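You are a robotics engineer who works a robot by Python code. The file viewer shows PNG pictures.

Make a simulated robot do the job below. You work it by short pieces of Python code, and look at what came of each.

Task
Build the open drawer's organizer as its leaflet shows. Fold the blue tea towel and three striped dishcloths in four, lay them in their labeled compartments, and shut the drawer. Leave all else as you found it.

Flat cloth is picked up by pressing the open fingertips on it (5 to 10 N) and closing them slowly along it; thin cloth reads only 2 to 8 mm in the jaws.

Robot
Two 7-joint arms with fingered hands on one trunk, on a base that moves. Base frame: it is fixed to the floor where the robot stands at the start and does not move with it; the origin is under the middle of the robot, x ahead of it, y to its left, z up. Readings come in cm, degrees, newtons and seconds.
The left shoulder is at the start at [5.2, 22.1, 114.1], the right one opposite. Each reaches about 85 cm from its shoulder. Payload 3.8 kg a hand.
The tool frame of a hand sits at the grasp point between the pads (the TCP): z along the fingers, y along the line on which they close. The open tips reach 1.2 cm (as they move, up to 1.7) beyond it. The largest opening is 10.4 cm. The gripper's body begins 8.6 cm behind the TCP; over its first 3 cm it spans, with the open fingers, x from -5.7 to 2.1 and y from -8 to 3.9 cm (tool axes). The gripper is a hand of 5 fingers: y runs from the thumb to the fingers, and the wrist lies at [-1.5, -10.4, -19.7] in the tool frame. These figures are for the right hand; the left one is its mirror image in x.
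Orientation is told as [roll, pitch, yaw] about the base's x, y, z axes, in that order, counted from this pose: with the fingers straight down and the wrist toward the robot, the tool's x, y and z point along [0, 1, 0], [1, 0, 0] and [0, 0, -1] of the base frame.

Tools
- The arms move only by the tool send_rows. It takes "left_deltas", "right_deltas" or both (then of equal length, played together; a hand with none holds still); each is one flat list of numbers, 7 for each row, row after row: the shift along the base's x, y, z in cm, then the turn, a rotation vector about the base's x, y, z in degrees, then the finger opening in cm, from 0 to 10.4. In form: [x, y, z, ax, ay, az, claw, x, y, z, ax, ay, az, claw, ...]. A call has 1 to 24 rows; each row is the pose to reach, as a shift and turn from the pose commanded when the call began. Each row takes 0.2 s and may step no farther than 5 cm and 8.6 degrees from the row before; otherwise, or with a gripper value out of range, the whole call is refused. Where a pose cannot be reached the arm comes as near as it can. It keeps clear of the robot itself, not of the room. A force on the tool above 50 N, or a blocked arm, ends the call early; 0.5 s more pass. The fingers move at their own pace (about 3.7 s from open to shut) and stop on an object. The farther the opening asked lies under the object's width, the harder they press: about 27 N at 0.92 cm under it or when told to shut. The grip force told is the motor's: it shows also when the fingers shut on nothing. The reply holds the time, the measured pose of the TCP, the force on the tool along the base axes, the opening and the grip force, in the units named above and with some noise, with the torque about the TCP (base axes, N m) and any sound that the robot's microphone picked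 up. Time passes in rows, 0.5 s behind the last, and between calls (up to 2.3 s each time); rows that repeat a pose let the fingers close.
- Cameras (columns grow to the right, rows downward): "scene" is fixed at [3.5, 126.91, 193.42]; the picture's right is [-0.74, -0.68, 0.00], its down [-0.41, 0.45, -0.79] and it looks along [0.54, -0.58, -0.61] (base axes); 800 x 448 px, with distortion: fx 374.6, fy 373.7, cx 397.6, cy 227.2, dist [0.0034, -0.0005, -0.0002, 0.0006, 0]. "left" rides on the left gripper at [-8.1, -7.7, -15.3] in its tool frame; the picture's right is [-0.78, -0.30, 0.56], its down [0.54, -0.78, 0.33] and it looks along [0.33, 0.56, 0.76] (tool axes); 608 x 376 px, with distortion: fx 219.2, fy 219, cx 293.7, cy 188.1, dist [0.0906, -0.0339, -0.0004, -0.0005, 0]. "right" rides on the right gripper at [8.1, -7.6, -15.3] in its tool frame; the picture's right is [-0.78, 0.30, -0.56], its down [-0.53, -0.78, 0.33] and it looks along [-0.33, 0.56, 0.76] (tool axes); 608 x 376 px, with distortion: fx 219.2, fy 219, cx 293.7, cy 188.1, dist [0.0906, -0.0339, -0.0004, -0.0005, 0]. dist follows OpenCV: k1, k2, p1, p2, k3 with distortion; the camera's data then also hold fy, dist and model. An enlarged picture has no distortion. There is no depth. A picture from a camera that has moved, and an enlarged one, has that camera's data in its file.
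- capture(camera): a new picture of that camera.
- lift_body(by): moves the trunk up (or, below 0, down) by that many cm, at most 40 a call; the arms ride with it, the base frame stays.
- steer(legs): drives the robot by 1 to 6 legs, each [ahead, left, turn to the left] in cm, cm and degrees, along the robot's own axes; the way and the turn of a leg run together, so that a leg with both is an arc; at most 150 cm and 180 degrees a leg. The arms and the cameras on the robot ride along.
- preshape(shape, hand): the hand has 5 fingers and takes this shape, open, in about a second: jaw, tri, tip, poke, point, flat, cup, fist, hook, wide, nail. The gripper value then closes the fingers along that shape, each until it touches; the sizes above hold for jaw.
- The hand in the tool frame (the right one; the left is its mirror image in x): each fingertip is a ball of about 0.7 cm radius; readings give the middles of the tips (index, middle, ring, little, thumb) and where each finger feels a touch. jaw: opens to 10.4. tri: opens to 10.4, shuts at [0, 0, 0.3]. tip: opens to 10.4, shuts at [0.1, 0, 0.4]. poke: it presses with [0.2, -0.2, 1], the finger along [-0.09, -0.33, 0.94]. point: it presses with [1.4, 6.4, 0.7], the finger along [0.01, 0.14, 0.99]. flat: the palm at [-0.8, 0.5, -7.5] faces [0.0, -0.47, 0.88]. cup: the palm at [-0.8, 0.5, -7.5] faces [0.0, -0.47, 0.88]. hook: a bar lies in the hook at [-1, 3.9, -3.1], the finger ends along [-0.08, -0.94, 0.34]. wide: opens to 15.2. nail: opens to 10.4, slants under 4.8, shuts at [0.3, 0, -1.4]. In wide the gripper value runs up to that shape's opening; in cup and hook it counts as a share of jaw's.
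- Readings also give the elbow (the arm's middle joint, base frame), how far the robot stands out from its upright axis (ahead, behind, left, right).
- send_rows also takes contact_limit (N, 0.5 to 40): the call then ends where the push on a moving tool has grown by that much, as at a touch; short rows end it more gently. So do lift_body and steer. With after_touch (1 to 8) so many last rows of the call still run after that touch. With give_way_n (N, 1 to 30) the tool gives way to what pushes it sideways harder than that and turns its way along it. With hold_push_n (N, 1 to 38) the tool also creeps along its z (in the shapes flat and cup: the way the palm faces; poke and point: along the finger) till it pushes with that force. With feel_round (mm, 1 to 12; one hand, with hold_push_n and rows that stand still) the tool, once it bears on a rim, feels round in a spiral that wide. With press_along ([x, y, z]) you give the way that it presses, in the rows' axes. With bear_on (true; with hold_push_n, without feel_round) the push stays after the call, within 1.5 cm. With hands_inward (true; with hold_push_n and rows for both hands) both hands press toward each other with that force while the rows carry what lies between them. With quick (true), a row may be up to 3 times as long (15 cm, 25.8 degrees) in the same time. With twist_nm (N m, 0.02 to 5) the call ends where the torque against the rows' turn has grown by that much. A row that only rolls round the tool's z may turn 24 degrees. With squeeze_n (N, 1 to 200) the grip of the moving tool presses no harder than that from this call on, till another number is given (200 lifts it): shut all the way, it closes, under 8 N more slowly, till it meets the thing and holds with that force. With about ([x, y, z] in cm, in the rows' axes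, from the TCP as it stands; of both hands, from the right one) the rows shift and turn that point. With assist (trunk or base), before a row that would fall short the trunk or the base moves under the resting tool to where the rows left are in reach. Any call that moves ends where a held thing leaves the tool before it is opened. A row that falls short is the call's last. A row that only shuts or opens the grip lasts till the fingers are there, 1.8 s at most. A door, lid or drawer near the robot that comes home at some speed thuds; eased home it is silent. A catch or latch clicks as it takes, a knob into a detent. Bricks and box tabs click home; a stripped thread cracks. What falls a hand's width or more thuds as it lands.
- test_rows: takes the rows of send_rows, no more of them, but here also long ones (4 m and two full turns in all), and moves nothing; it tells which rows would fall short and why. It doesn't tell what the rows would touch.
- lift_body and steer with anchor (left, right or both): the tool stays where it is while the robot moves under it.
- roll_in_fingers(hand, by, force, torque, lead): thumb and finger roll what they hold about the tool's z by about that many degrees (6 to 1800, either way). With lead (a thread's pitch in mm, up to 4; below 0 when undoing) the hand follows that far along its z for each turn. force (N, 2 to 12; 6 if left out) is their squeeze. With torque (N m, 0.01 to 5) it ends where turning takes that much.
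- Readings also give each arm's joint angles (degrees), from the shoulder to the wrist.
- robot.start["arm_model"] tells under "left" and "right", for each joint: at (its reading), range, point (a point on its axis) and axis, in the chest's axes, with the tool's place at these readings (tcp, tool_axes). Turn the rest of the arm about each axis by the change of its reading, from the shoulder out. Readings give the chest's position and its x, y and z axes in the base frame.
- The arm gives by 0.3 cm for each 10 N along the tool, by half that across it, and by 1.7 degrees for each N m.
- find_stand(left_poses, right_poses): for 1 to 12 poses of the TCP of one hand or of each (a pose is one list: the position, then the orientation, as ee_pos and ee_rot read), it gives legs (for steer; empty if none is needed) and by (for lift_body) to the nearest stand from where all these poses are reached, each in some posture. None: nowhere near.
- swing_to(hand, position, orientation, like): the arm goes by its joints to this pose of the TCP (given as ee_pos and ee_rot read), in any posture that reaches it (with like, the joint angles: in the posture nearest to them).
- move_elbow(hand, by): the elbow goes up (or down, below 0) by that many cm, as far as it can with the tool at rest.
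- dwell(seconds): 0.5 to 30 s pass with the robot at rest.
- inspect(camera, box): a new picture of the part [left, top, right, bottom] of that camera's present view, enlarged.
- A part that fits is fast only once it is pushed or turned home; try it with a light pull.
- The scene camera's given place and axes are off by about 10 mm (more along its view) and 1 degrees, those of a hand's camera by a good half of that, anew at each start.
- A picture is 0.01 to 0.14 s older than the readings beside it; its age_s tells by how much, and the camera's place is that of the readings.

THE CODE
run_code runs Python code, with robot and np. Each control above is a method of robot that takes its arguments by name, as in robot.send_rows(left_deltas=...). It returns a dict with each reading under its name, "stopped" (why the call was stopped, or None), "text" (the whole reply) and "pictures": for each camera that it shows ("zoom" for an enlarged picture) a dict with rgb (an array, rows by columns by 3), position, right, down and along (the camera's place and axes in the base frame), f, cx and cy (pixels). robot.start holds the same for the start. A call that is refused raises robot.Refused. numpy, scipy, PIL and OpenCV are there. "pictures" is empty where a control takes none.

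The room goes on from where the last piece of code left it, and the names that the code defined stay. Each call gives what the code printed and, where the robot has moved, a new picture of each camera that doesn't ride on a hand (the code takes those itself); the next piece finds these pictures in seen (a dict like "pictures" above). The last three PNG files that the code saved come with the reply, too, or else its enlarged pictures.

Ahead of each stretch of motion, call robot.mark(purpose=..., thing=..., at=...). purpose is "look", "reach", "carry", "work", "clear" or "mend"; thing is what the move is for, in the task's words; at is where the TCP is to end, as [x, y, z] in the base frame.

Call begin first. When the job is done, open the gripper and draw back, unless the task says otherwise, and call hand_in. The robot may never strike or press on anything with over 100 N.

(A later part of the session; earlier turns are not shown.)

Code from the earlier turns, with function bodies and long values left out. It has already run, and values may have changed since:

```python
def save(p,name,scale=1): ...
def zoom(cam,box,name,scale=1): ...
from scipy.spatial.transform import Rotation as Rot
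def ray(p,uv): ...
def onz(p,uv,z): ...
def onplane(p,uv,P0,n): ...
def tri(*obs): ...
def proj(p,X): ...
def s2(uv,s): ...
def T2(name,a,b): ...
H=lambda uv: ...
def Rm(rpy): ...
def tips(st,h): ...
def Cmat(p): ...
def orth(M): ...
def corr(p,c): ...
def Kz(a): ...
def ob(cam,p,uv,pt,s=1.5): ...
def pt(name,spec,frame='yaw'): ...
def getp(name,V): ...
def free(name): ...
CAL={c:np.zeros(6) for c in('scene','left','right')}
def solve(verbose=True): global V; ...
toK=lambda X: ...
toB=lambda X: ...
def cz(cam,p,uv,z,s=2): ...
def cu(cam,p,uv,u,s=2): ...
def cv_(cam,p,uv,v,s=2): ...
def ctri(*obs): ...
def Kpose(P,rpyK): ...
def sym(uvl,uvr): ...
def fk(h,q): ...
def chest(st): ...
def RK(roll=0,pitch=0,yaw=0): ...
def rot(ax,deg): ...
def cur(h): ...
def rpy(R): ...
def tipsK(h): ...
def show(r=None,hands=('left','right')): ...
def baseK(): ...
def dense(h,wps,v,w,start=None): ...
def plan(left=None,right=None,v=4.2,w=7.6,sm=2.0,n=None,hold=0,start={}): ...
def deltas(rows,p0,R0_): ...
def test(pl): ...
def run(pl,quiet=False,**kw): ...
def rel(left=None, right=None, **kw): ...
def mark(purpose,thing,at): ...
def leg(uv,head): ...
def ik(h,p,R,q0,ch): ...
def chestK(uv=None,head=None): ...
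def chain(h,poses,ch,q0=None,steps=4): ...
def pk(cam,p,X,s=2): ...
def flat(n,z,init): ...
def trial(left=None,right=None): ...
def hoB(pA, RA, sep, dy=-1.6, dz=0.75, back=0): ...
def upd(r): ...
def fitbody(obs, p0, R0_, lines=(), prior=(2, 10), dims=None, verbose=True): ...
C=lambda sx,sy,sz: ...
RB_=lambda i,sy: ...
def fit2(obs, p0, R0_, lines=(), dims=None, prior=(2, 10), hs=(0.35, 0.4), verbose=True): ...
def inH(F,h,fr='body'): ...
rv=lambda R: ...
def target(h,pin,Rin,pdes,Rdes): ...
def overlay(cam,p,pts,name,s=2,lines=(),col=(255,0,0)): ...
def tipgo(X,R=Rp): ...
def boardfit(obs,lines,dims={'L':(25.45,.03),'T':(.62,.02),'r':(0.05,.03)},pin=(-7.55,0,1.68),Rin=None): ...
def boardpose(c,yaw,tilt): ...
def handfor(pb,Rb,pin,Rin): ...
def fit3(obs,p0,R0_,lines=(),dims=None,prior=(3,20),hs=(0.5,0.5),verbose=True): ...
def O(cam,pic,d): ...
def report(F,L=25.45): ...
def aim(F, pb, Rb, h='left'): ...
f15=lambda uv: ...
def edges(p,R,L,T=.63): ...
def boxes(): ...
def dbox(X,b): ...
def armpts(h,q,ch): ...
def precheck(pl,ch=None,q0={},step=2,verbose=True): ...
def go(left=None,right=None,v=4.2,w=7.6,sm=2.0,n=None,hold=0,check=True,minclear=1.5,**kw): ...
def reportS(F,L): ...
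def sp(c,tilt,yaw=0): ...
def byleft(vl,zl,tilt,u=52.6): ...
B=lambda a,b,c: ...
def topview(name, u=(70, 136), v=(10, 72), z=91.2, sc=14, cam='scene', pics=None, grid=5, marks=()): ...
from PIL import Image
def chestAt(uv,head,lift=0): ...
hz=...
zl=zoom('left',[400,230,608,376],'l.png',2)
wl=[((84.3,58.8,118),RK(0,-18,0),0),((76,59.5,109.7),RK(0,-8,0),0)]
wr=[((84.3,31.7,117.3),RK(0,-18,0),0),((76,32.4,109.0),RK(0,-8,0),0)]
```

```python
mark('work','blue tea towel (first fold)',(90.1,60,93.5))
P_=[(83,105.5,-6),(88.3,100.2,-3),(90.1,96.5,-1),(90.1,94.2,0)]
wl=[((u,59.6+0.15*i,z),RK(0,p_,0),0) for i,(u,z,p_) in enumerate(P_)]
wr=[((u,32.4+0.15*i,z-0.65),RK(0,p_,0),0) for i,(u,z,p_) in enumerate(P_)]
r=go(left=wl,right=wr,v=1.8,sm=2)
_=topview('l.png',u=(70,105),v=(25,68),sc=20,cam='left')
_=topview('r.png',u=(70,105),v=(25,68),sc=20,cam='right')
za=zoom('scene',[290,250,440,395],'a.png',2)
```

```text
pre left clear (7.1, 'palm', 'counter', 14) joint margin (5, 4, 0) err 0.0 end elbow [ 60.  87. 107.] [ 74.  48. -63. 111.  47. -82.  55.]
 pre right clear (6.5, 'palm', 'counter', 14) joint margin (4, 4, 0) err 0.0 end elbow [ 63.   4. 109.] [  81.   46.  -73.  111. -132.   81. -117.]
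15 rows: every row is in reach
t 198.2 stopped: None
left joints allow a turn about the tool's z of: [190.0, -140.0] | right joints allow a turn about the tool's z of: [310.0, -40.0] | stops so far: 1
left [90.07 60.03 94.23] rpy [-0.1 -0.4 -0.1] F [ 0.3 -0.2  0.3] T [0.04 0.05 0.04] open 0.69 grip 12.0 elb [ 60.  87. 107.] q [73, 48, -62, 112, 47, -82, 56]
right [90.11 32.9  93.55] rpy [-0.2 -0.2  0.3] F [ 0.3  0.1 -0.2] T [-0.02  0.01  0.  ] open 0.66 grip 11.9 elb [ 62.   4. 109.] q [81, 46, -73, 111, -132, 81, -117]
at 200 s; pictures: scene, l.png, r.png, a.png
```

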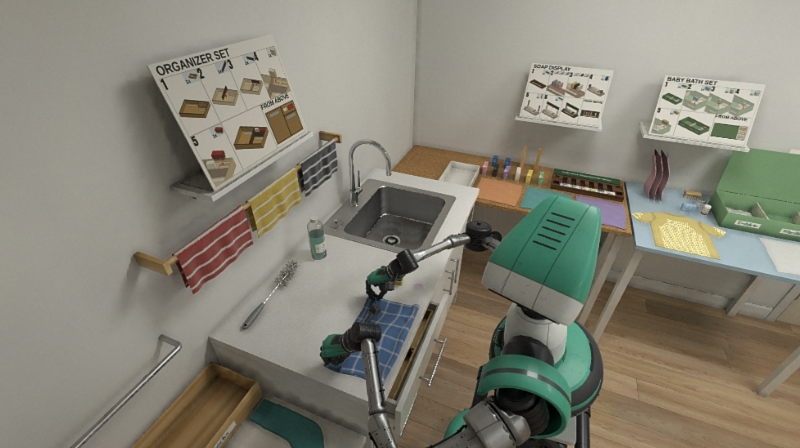

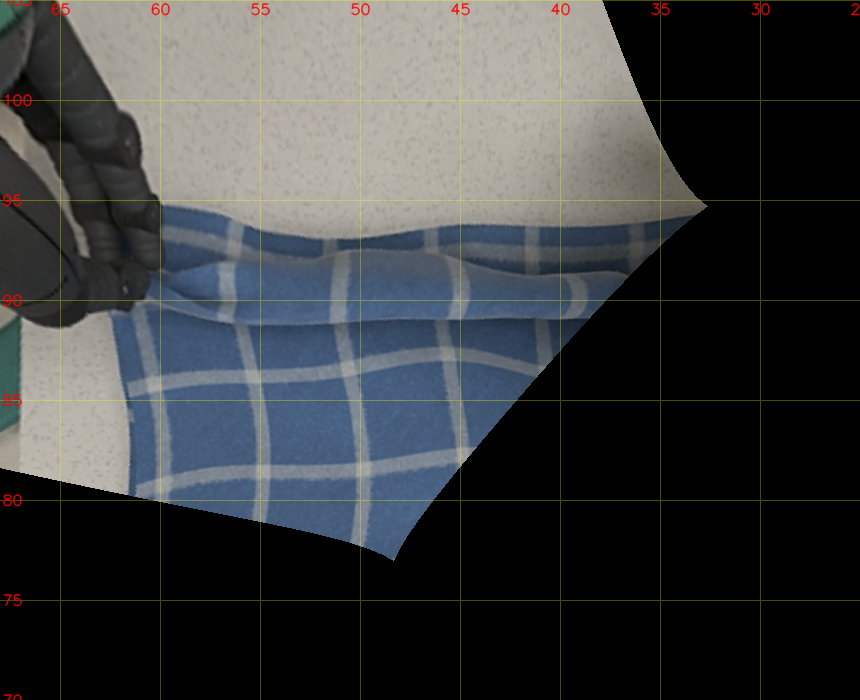

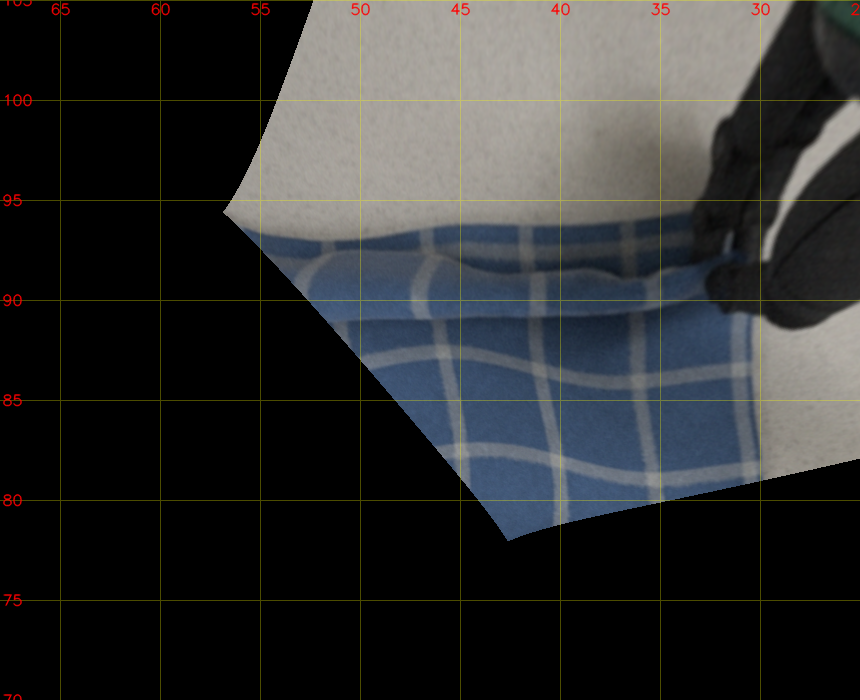

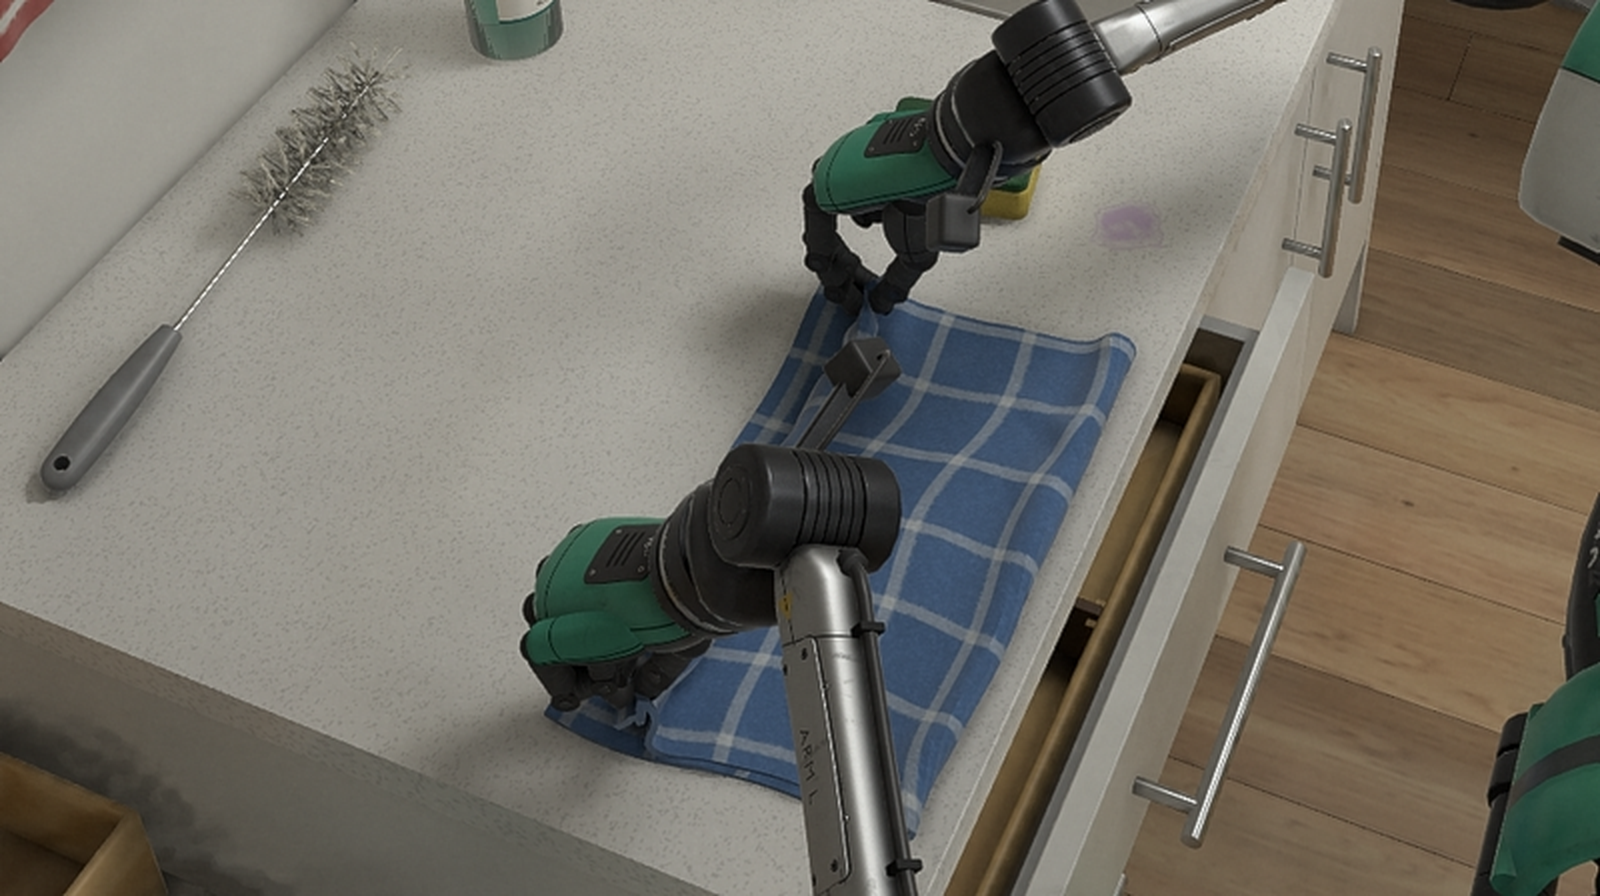

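```python
R0k=RK(0,0,0)
r=go(left=[((91.0,60.1,92.95),R0k,0)],right=[((91.0,32.85,92.25),R0k,0)],n=3,check=False)
op=[0,0,1.3,1.8,2.3,2.8,3.3,3.8,4.2,4.2]
du=[0,0,.3,.55,.8,1.05,1.3,1.55,1.75,1.75]
r=rel(left=[[d_,0,0,o_] for d_,o_ in zip(du,op)],right=[[d_,0,0,o_] for d_,o_ in zip(du,op)],hold_push_n=2)
hz('left','l.png',[220,130,460,330]); _=hz('right','r.png',[150,130,390,330])
za=zoom('scene',[290,250,440,395],'a.png',2)
```

```text
t 204.1 stopped: None
left joints allow a turn about the tool's z of: [150.0, -140.0] | right joints allow a turn about the tool's z of: [300.0, -40.0] | stops so far: 1
left [91.03 60.07 93.03] rpy [ 0.2  0.2 -0.1] F [0.1 0.1 0. ] T [-0.01  0.   -0.01] open 0.69 grip 11.9 elb [ 60.  86. 106.] q [73, 47, -63, 109, 46, -81, 54]
right [90.94 32.83 92.25] rpy [ 0.3  0.  -0.2] F [0.2 0.1 0.1] T [ 0.01  0.02 -0.01] open 0.66 grip 12.1 elb [ 63.   4. 108.] q [80, 46, -73, 109, -133, 80, -117]
t 206.7 stopped: None
left joints allow a turn about the tool's z of: [140.0, -140.0] | right joints allow a turn about the tool's z of: [140.0, -40.0] | stops so far: 1
left [92.75 60.11 92.96] rpy [ 0.2  0.2 -0.1] F [ 0.3  0.4 -0.4] T [-0.05  0.01 -0.03] open 4.05 grip 0.1 elb [ 61.  86. 106.] q [73, 44, -63, 104, 46, -80, 52]
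right [92.74 32.88 92.31] rpy [ 0.3  0.1 -0.2] F [-0.1  0.   0.6] T [0.01 0.03 0.  ] open 4.2 grip 0.0 elb [ 63.   5. 109.] q [81, 44, -73, 105, -133, 78, -119]
at 207 s; pictures: scene, l.png, r.png, a.png
```

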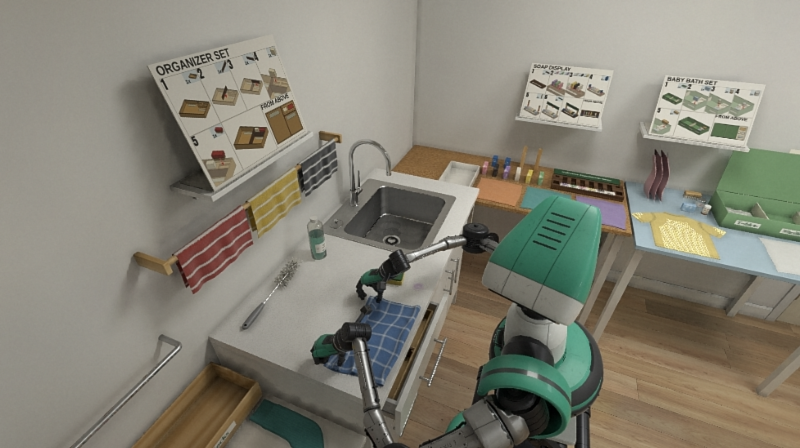

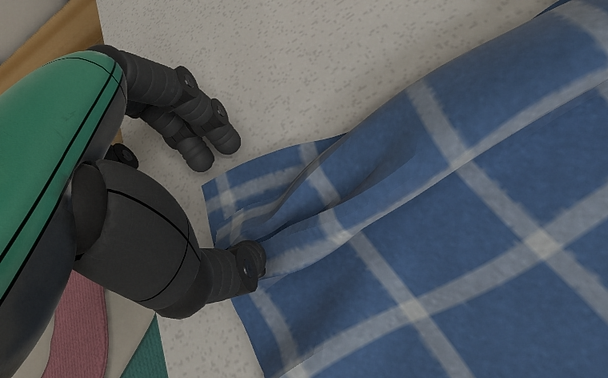

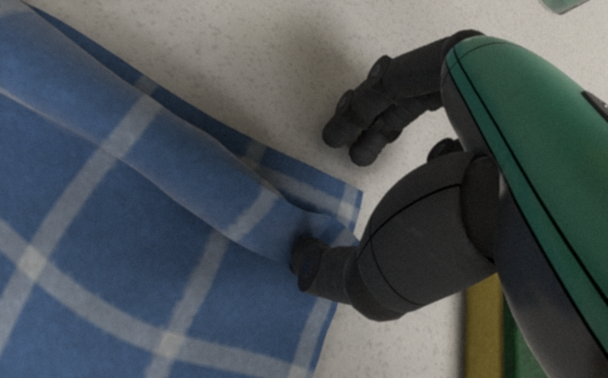

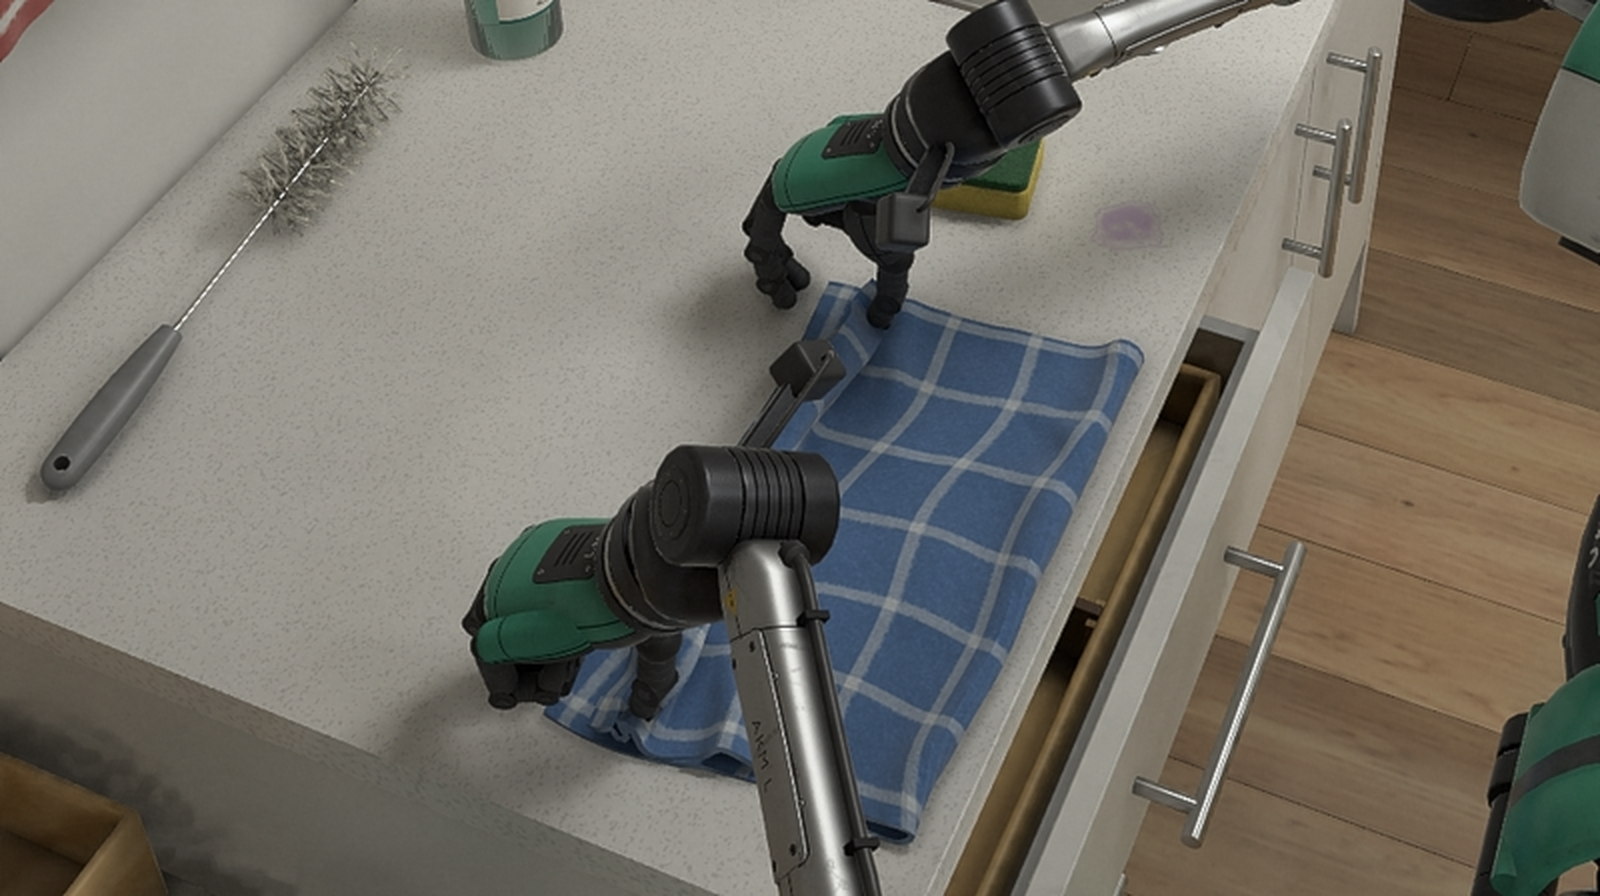

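```python
def Rrod(h,pitch=-60,roll=8,tilt=4,yaw=0):
    s_=1 if h=='left' else -1
    return RK(0,pitch,yaw)@Rot.from_euler('z',s_*roll,degrees=True).as_matrix()@Rot.from_euler('y',-s_*tilt,degrees=True).as_matrix()
for h in('left','right'):
    s_=1 if h=='left' else -1
    print(h,'cam',(np.array([0,s_*10.2,0])+Rrod(h)@np.array([-8.1*s_,-7.7,-15.3])).round(1),'wrist',(np.array([0,s_*10.2,0])+Rrod(h)@np.array([1.5*s_,-10.4,-19.7])).round(1))
mark('clear','blue tea towel',(94,60,103))
wl=[((92.9,60.1,97),R0k,4.2,1.6),((95,59.5,108),RK(0,-15,0),4.0),((105,56.4,132),Rrod('left'),3.8)]
wr=[((92.9,32.9,96.4),R0k,4.2,1.6),((95,33.5,107.4),RK(0,-15,0),4.0),((105,36,131.4),Rrod('right'),3.8)]
pl=plan(left=wl,right=wr); precheck(pl); test(pl)
print(leg((44.3,58.5),1))
```

```text
left cam [-18.    4.3   0.5] wrist [-21.9  14.5   1.2]
right cam [-18.   -4.3   0.5] wrist [-21.9 -14.5   1.2]
 pre left clear (6.3, 'palm', 'counter', 0) joint margin (31, 6, 4) err 0.0 end elbow [ 65.  82. 115.] [ 95.  34. -55.  92.  20. -52.  46.]
 pre right clear (5.6, 'palm', 'counter', 0) joint margin (2, 5, 13) err 0.0 end elbow [ 66.   8. 117.] [ 102.   36.  -65.   93. -162.   54. -124.]
14 rows: every row is in reach
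[9.4, 13.5, -0.1]
at 207 s; pictures: scene
```

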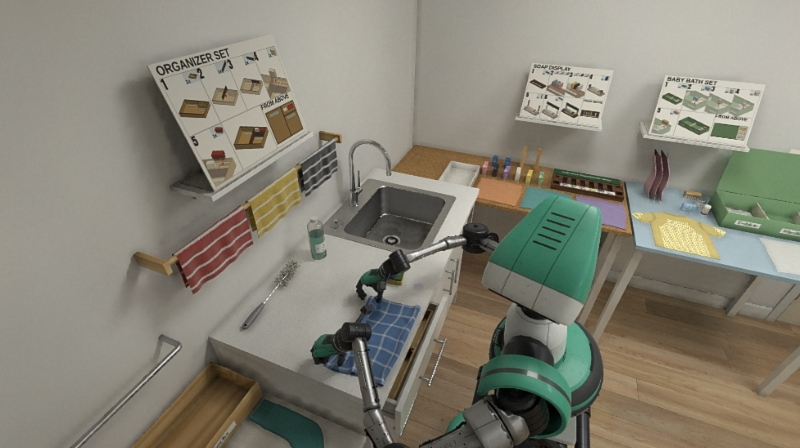

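```python
b_,hd=baseK()
def relpose(du,dv,z): return np.array([*b_,0])+Kz(hd)@np.array([du,dv,z])
Rz_=Kz(hd)
trial(left=[(relpose(70,10.2,132),Rz_@Rrod('left')),(relpose(82.6,10.2,131.3),Rz_@Rrod('left')),(relpose(70,10.2,131),Rz_@Rrod('left'))],
      right=[(relpose(70,-10.2,132),Rz_@Rrod('right')),(relpose(82.6,-10.2,131.3),Rz_@Rrod('right')),(relpose(70,-10.2,131),Rz_@Rrod('right'))])
ch=chestK()
for h,s_,q0 in(('left',1,None),('right',-1,None),('right',-1,[73,44,-63,104,46,-80,52])):
    chain(h,[(relpose(70,10.2*s_,132),Rz_@Rrod(h)),(relpose(82.6,10.2*s_,131.3),Rz_@Rrod(h)),(relpose(68,10.2*s_,125),Rz_@Rrod(h,-45)),(relpose(53,10.2*s_,93),Rz_@Rrod(h,-10))],ch,q0=q0)
```

```text
every row is in reach
left [104.97  56.36 132.  ] [ 96.  34. -55.  92.  18. -53.  47.] err 0.0 elbow [ 65.  81. 115.]
left [117.56  56.6  131.3 ] [103.  16. -59.  50.  21. -30.  38.] err 0.0 elbow [ 68.  73. 118.]
left [102.97  56.32 125.  ] [ 95.  37. -57.  96.  31. -63.  46.] err 0.0 elbow [ 65.  82. 115.]
left [87.97 56.04 93.  ] [ 70.  52. -67. 122.  37. -72.  61.] err 0.0 elbow [ 58.  88. 106.]
right [105.36  35.97 132.  ] [ 102.   35.  -64.   92. -161.   52. -126.] err 0.0 elbow [ 66.   8. 118.]
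right [117.96  36.21 131.3 ] [ 106.   16.  -68.   49. -157.   29. -135.] err 0.0 elbow [ 69.  17. 120.]
right [103.36  35.93 125.  ] [ 102.   38.  -66.   95. -147.   60. -129.] err 0.0 elbow [ 66.   7. 117.]
right [88.36 35.64 93.  ] [  80.   52.  -78.  121. -141.   69. -114.] err 0.0 elbow [ 61.   2. 109.]
right [105.36  35.97 132.  ] [ 96.  32. -55.  92.  18. -53.  48.] err 0.0 elbow [ 67.   9. 115.]
right [117.96  36.21 131.3 ] [103.  14. -59.  49.  20. -30.  39.] err 0.0 elbow [ 69.  18. 119.]
right [103.36  35.93 125.  ] [ 95.  35. -57.  95.  30. -63.  46.] err 0.0 elbow [ 66.   8. 115.]
right [88.36 35.64 93.  ] [ 70.  50. -67. 121.  36. -73.  61.] err 0.0 elbow [ 60.   2. 106.]
at 207 s; pictures: scene
```

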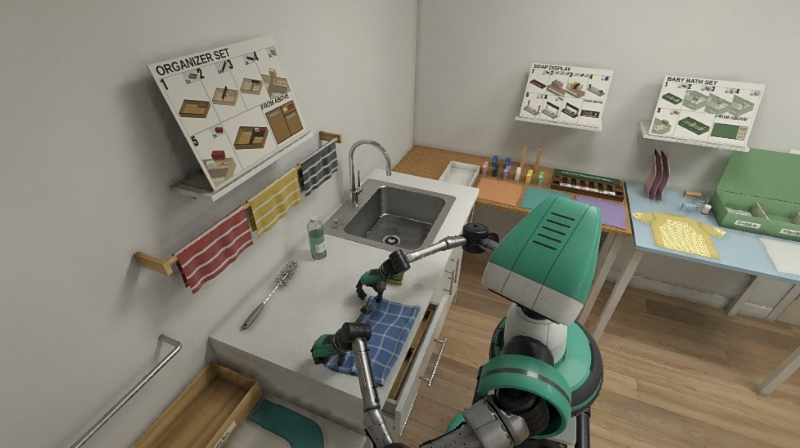

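```python
mark('reach','red striped dishcloth on the rail',(126.9,69.5,131.4))
r=run(pl)
if not r['stopped']:
    r=upd(robot.steer(legs=[leg((44.2,58.6),1)])); show(r); print(baseK())
Lp=robot.capture(camera='left')['pictures']['left']; Rp=robot.capture(camera='right')['pictures']['right']
save(Lp,'l.png',2); save(Rp,'r.png',2)
_=topview('t.png',u=(68,110),v=(22,70),sc=18)
```

```text
t 210.2 stopped: None
left joints allow a turn about the tool's z of: [120.0, -130.0] | right joints allow a turn about the tool's z of: [130.0, -30.0] | stops so far: 1
left [105.02  56.41 132.06] rpy [  8.8 -58.9 -14.9] F [-0.2 -0.  -0.9] T [-0.03 -0.08  0.1 ] open 3.87 grip 0.1 elb [ 65.  81. 115.] q [95, 34, -54, 92, 20, -52, 46]
right [104.95  36.02 131.36] rpy [ -9.3 -58.8  15.3] F [ 0.2  0.  -0.5] T [ 0.03 -0.06  0.01] open 3.75 grip 0.1 elb [ 66.   8. 118.] q [102, 36, -65, 93, -162, 54, -124]
t 212.3 stopped: None
stops so far: 1
left [113.71  69.88 132.05] rpy [  9.1 -59.  -15.5] F [-0.2 -0.   0. ] T [0.01 0.05 0.08] open 3.87 grip 0.0 elb [ 74.  95. 115.] q [95, 34, -54, 92, 20, -52, 46]
right [113.57  49.44 131.38] rpy [ -9.7 -59.2  15.3] F [-0.2 -0.   0. ] T [ 0.01 -0.   -0.02] open 3.75 grip 0.0 elb [ 75.  22. 117.] q [102, 36, -65, 93, -162, 54, -124]
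(array([43.98, 58.56]), 0.8000000000000007)
at 212 s; pictures: scene, l.png, r.png, t.png
```

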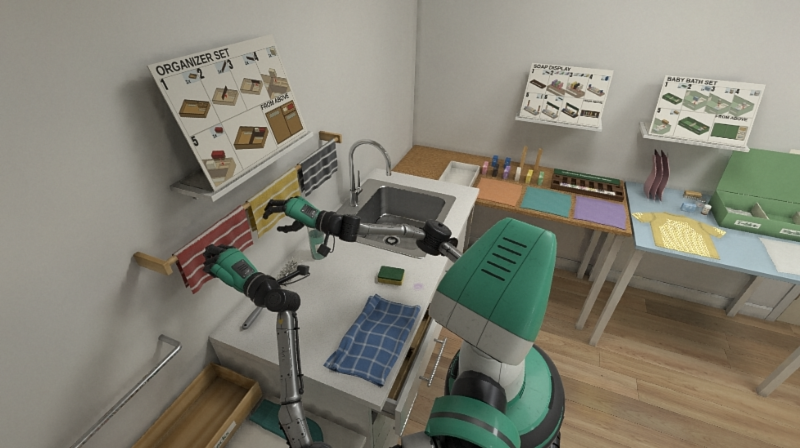

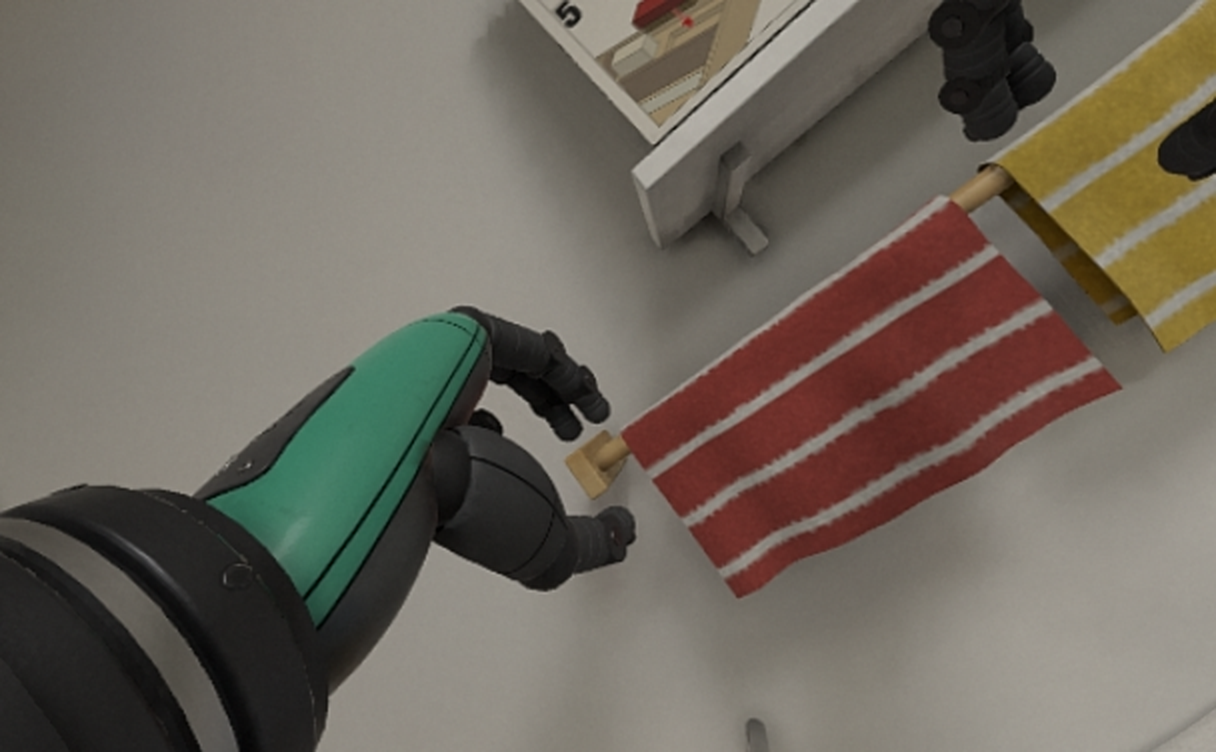

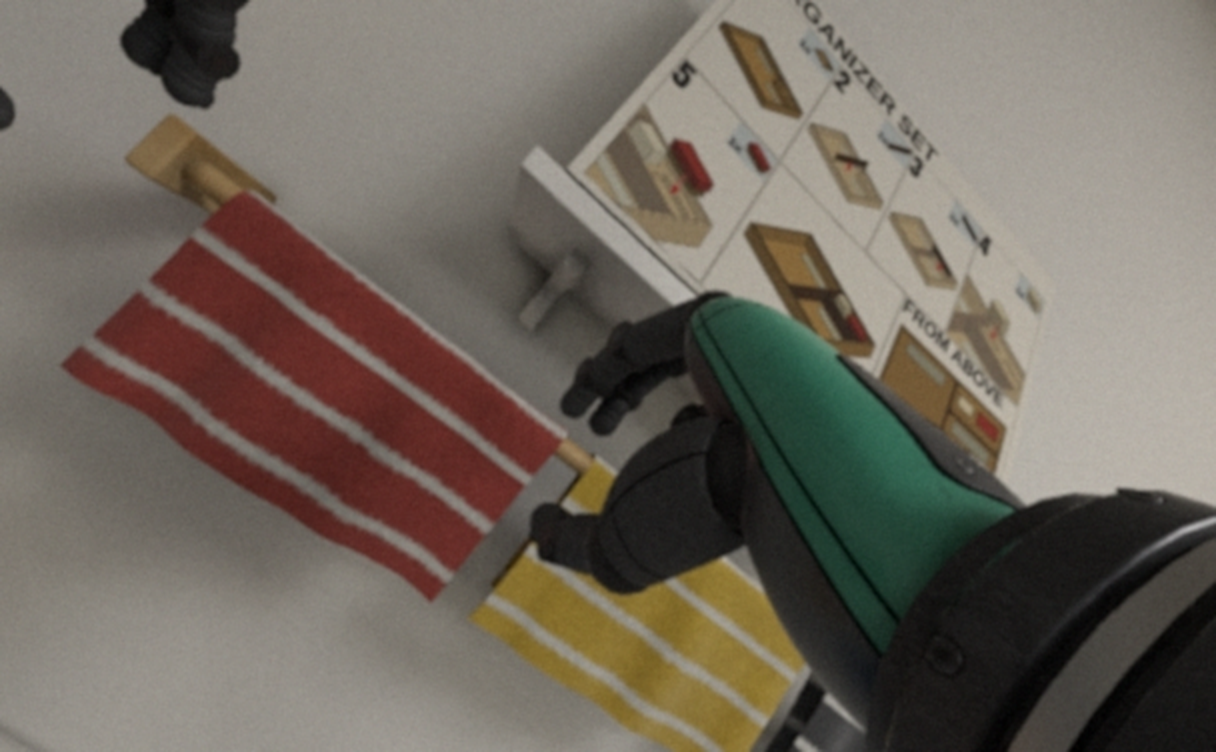

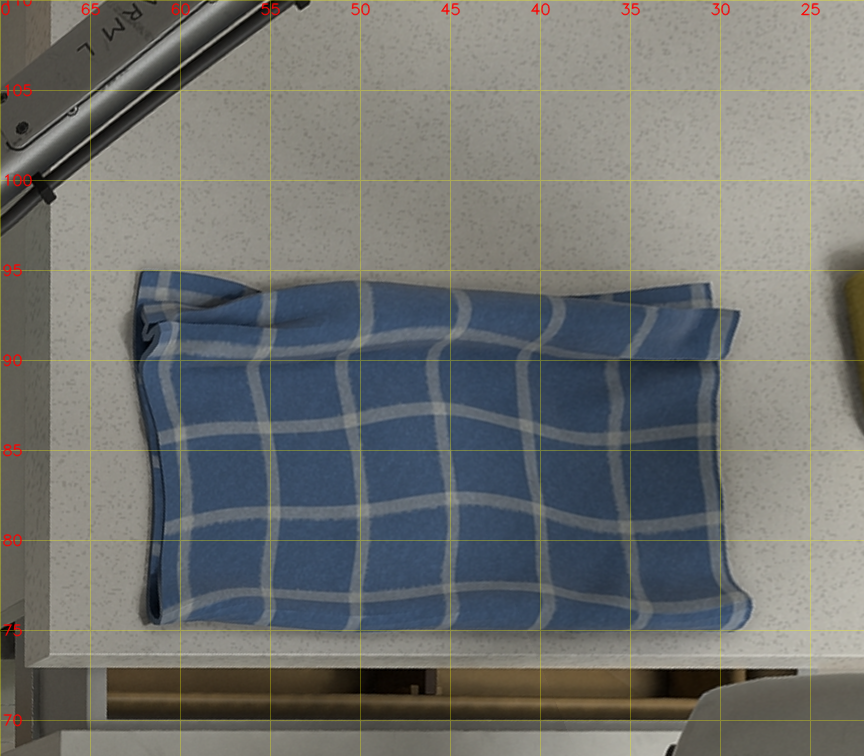

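```python
zl1=zoom('left',[450,60,570,135],'l1.png',1); zl2=zoom('left',[270,190,390,265],'l2.png',1)
zr1=zoom('right',[230,195,350,270],'r1.png',1); zr2=zoom('right',[55,55,175,130],'r2.png',1)
def mosaic(files,name,cols=2):
    ims=[Image.open(f) for f in files]; w=max(i.width for i in ims); h_=max(i.height for i in ims)
    M=Image.new('RGB',(w*cols,h_*((len(ims)+cols-1)//cols)))
    for k,i in enumerate(ims): M.paste(i,((k%cols)*w,(k//cols)*h_))
    M.save(name); return w,h_
import os
print(mosaic(['l1.png','l2.png','r1.png','r2.png'],'m.png'))
for f in ['l1.png','l2.png','r1.png','r2.png']: os.remove(f)
```

```text
(608, 378)
at 212 s; pictures: m.png
```

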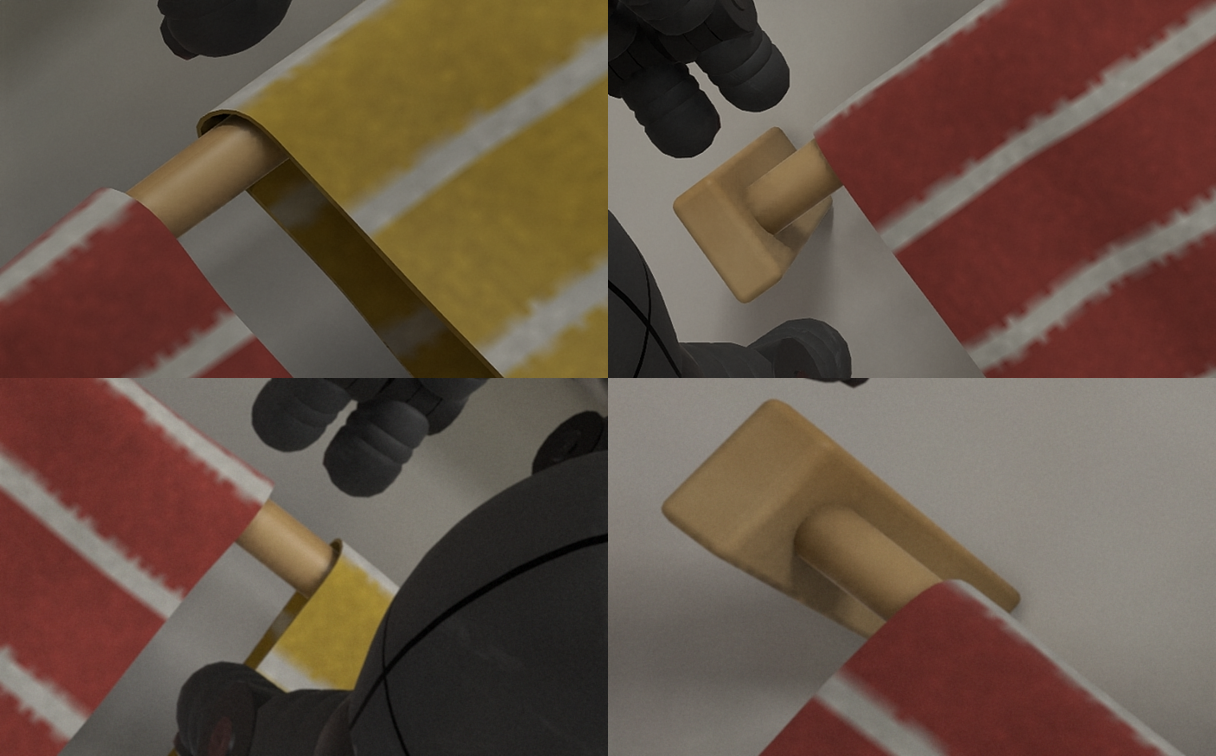

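```python
def T2_(a,b):
    X,e=tri((corr(a[1],CAL[a[0]]),np.array(a[2],float)),(corr(b[1],CAL[b[0]]),np.array(b[2],float))); return toK(X).round(2),e
print('red right edge @rod',T2_(('left',zl1,(157,212)),('right',zr1,(254,143))))
print('red right stripe',T2_(('left',zl1,(243,327)),('right',zr1,(178,229))))
print('red left edge @rod',T2_(('left',zl2,(221,162)),('right',zr2,(307,220))))
print('red left stripe',T2_(('left',zl2,(280,241)),('right',zr2,(221,301))))
print('yellow left edge @rod',T2_(('left',zl1,(272,142)),('right',zr1,(322,201))))
print('bracket corner',T2_(('left',zl2,(66,206)),('right',zr2,(166,21))),T2_(('left',zl2,(137,302)),('right',zr2,(54,131))))
print('bottom L',ctri(('left',Lp,(738,598)),('right',Rp,(62,366))),'bottom R',ctri(('left',Lp,(1123,389)),('right',Rp,(433,602))))
print('shelf corner low',ctri(('left',Lp,(647,188)),('right',Rp,(522,163))))
for uu in (127,127.3):
    print(uu,'rod centre line L',cu('left',zl1,(205,178),uu,1),cu('left',zl2,(190,186),uu,1),'R',cu('right',zr1,(290,171),uu,1),cu('right',zr2,(262,184),uu,1))
print('rod edges',cu('left',zl1,(186,152),127.1,1),cu('left',zl1,(224,204),127.1,1))
print(tipsK('left').round(2),tipsK('right').round(2))
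print('right index by left cam',pk('left',zl1,tipsK('right')[:1],1))
```

```text
red right edge @rod (array([124.64,  47.27, 131.27]), [0.1, 0.1])
red right stripe (array([124.88,  47.41, 128.2 ]), [0.02, 0.02])
red left edge @rod (array([126.03,  70.92, 131.26]), [0.09, 0.09])
red left stripe (array([125.64,  70.83, 128.66]), [0.03, 0.03])
yellow left edge @rod (array([124.52,  44.83, 131.09]), [0.04, 0.04])
bracket corner (array([125.61,  75.26, 132.85]), [0.12, 0.12]) (array([125.49,  75.18, 129.52]), [0.1, 0.1])
bottom L (array([126.25,  71.14, 118.85]), [0.04, 0.04]) bottom R (array([124.52,  47.74, 118.99]), [0.04, 0.04])
shelf corner low (array([120.49,  59.86, 142.39]), [0.2, 0.2])
127 rod centre line L [127.    44.72 131.21] [127.    72.3  131.27] R [127.    45.28 131.07] [127.    72.61 131.16]
127.3 rod centre line L [127.3   44.54 131.19] [127.3   72.38 131.25] R [127.3   45.19 131.06] [127.3   72.77 131.15]
rod edges [127.1   44.58 131.96] [127.1   44.74 130.45]
[[115.27  68.62 133.98]
 [115.47  70.47 134.21]
 [109.02  72.91 134.44]
 [108.52  74.05 134.72]
 [112.7   70.16 129.57]] [[114.98  50.68 133.23]
 [115.34  48.95 133.51]
 [108.69  46.56 133.77]
 [108.2   45.36 134.07]
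 [112.48  49.12 128.93]]
right index by left cam [[223.86  52.66]]
at 212 s; pictures: none, as the robot has not moved
```

```python
zs1=zoom('scene',[130,235,230,305],'s1.png',2); zs2=zoom('scene',[225,175,325,245],'s2.png',2)
for nm_,zz in(('s1.png',zs1),('s2.png',zs2)):
    overlay('scene',zz,np.vstack([tipsK('left')[[0,1,4]],tipsK('right')[[0,1,4]]]),nm_,2,lines=[(np.array([127.1,-9,131.2]),np.array([127.1,75,131.2]))])
```

```text
at 212 s; pictures: s1.png, s2.png
```

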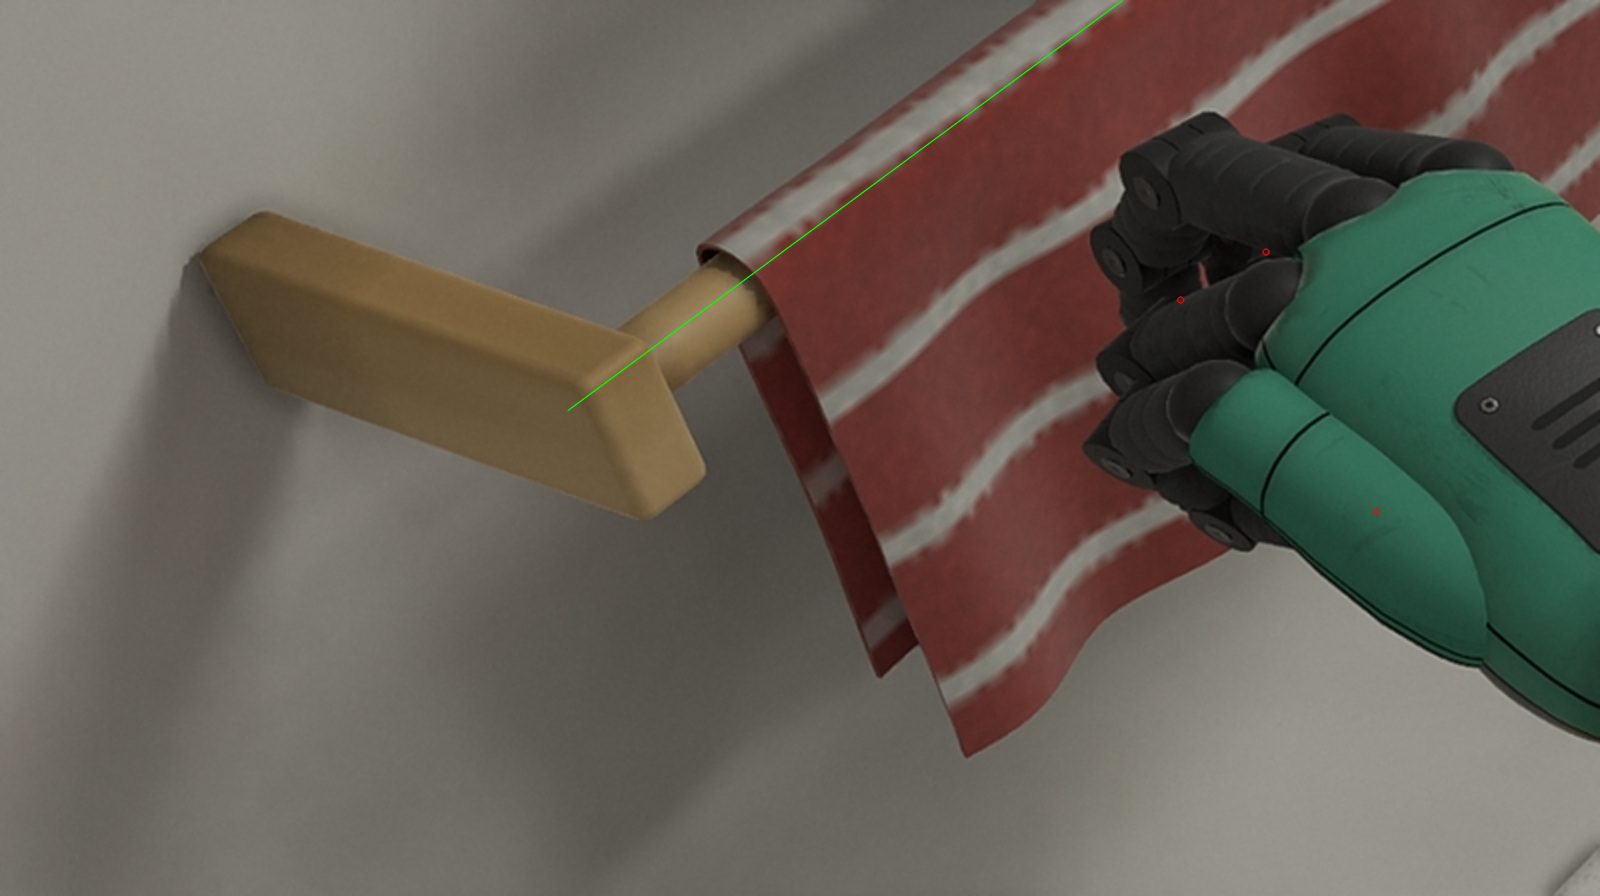

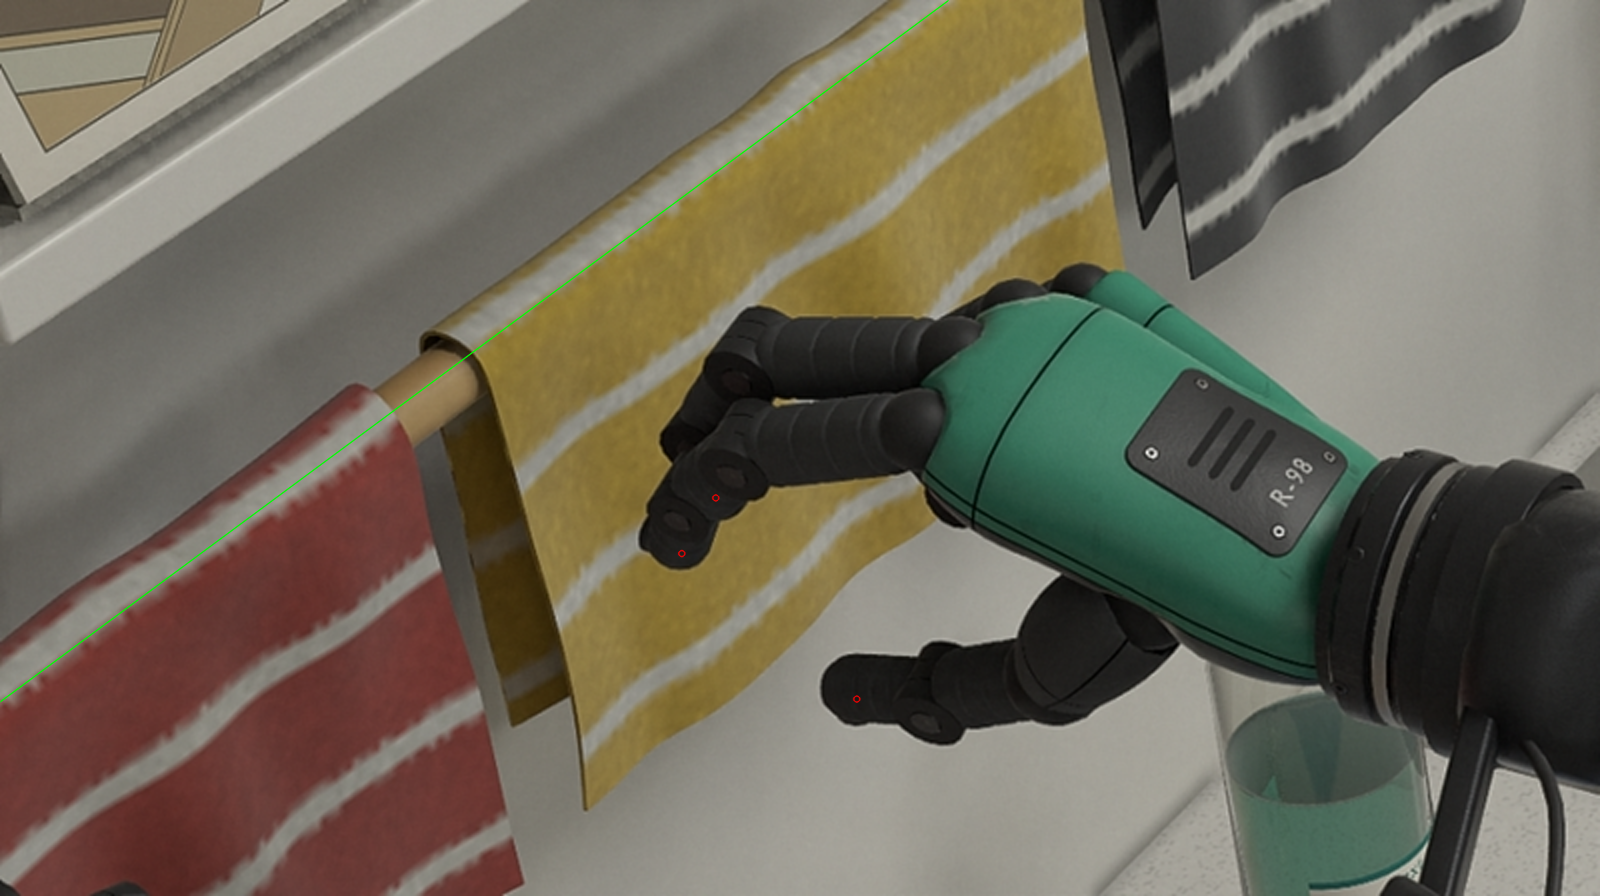

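```python
def T3_(*o):
    X,e=tri(*[(corr(p_,CAL[c_]),s2(uv_,s_)) for c_,p_,uv_,s_ in o]); return toK(X).round(2),e
print('stripe L end: left',T3_(('scene',zs1,(831,413),2),('left',zl2,(280,241),1)),'right',T3_(('scene',zs1,(831,413),2),('right',zr2,(221,301),1)))
print('stripe R end: left',T3_(('scene',zs2,(437,558),2),('left',zl1,(243,327),1)),'right',T3_(('scene',zs2,(437,558),2),('right',zr1,(178,229),1)))
print('bottom L: left',T3_(('scene',zs1,(966,757),2),('left',Lp,(738,598),2)),'right',T3_(('scene',zs1,(966,757),2),('right',Lp if 0 else Rp,(62,366),2)))
print('bottom R: left',T3_(('scene',zs2,(523,884),2),('left',Lp,(1123,389),2)),'right',T3_(('scene',zs2,(523,884),2),('right',Rp,(433,602),2)))
for z_ in (131.0,131.2): print('rod by scene',cz('scene',zs1,(700,322),z_),cz('scene',zs2,(435,395),z_))
# fingertips as the hand cameras see them
overlay('left',zl2,tipsK('left')[[0,1,4]],'a.png',2); overlay('right',zr1,tipsK('right')[[0,1,4]],'b.png',2)
```

```text
stripe L end: left (array([125.9 ,  71.03, 128.49]), [0.22, 0.22]) right (array([125.91,  71.09, 128.46]), [0.16, 0.16])
stripe R end: left (array([125.89,  47.06, 127.99]), [0.2, 0.2]) right (array([125.92,  47.2 , 127.99]), [0.08, 0.08])
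bottom L: left (array([126.29,  71.24, 118.72]), [0.16, 0.16]) right (array([126.31,  71.26, 118.66]), [0.12, 0.12])
bottom R: left (array([126.15,  47.03, 118.07]), [0.21, 0.21]) right (array([125.86,  47.45, 118.35]), [0.08, 0.08])
rod by scene [127.11  72.04 131.  ] [126.9   45.14 131.  ]
rod by scene [126.86  72.18 131.2 ] [126.65  45.37 131.2 ]
at 212 s; pictures: a.png, b.png
```

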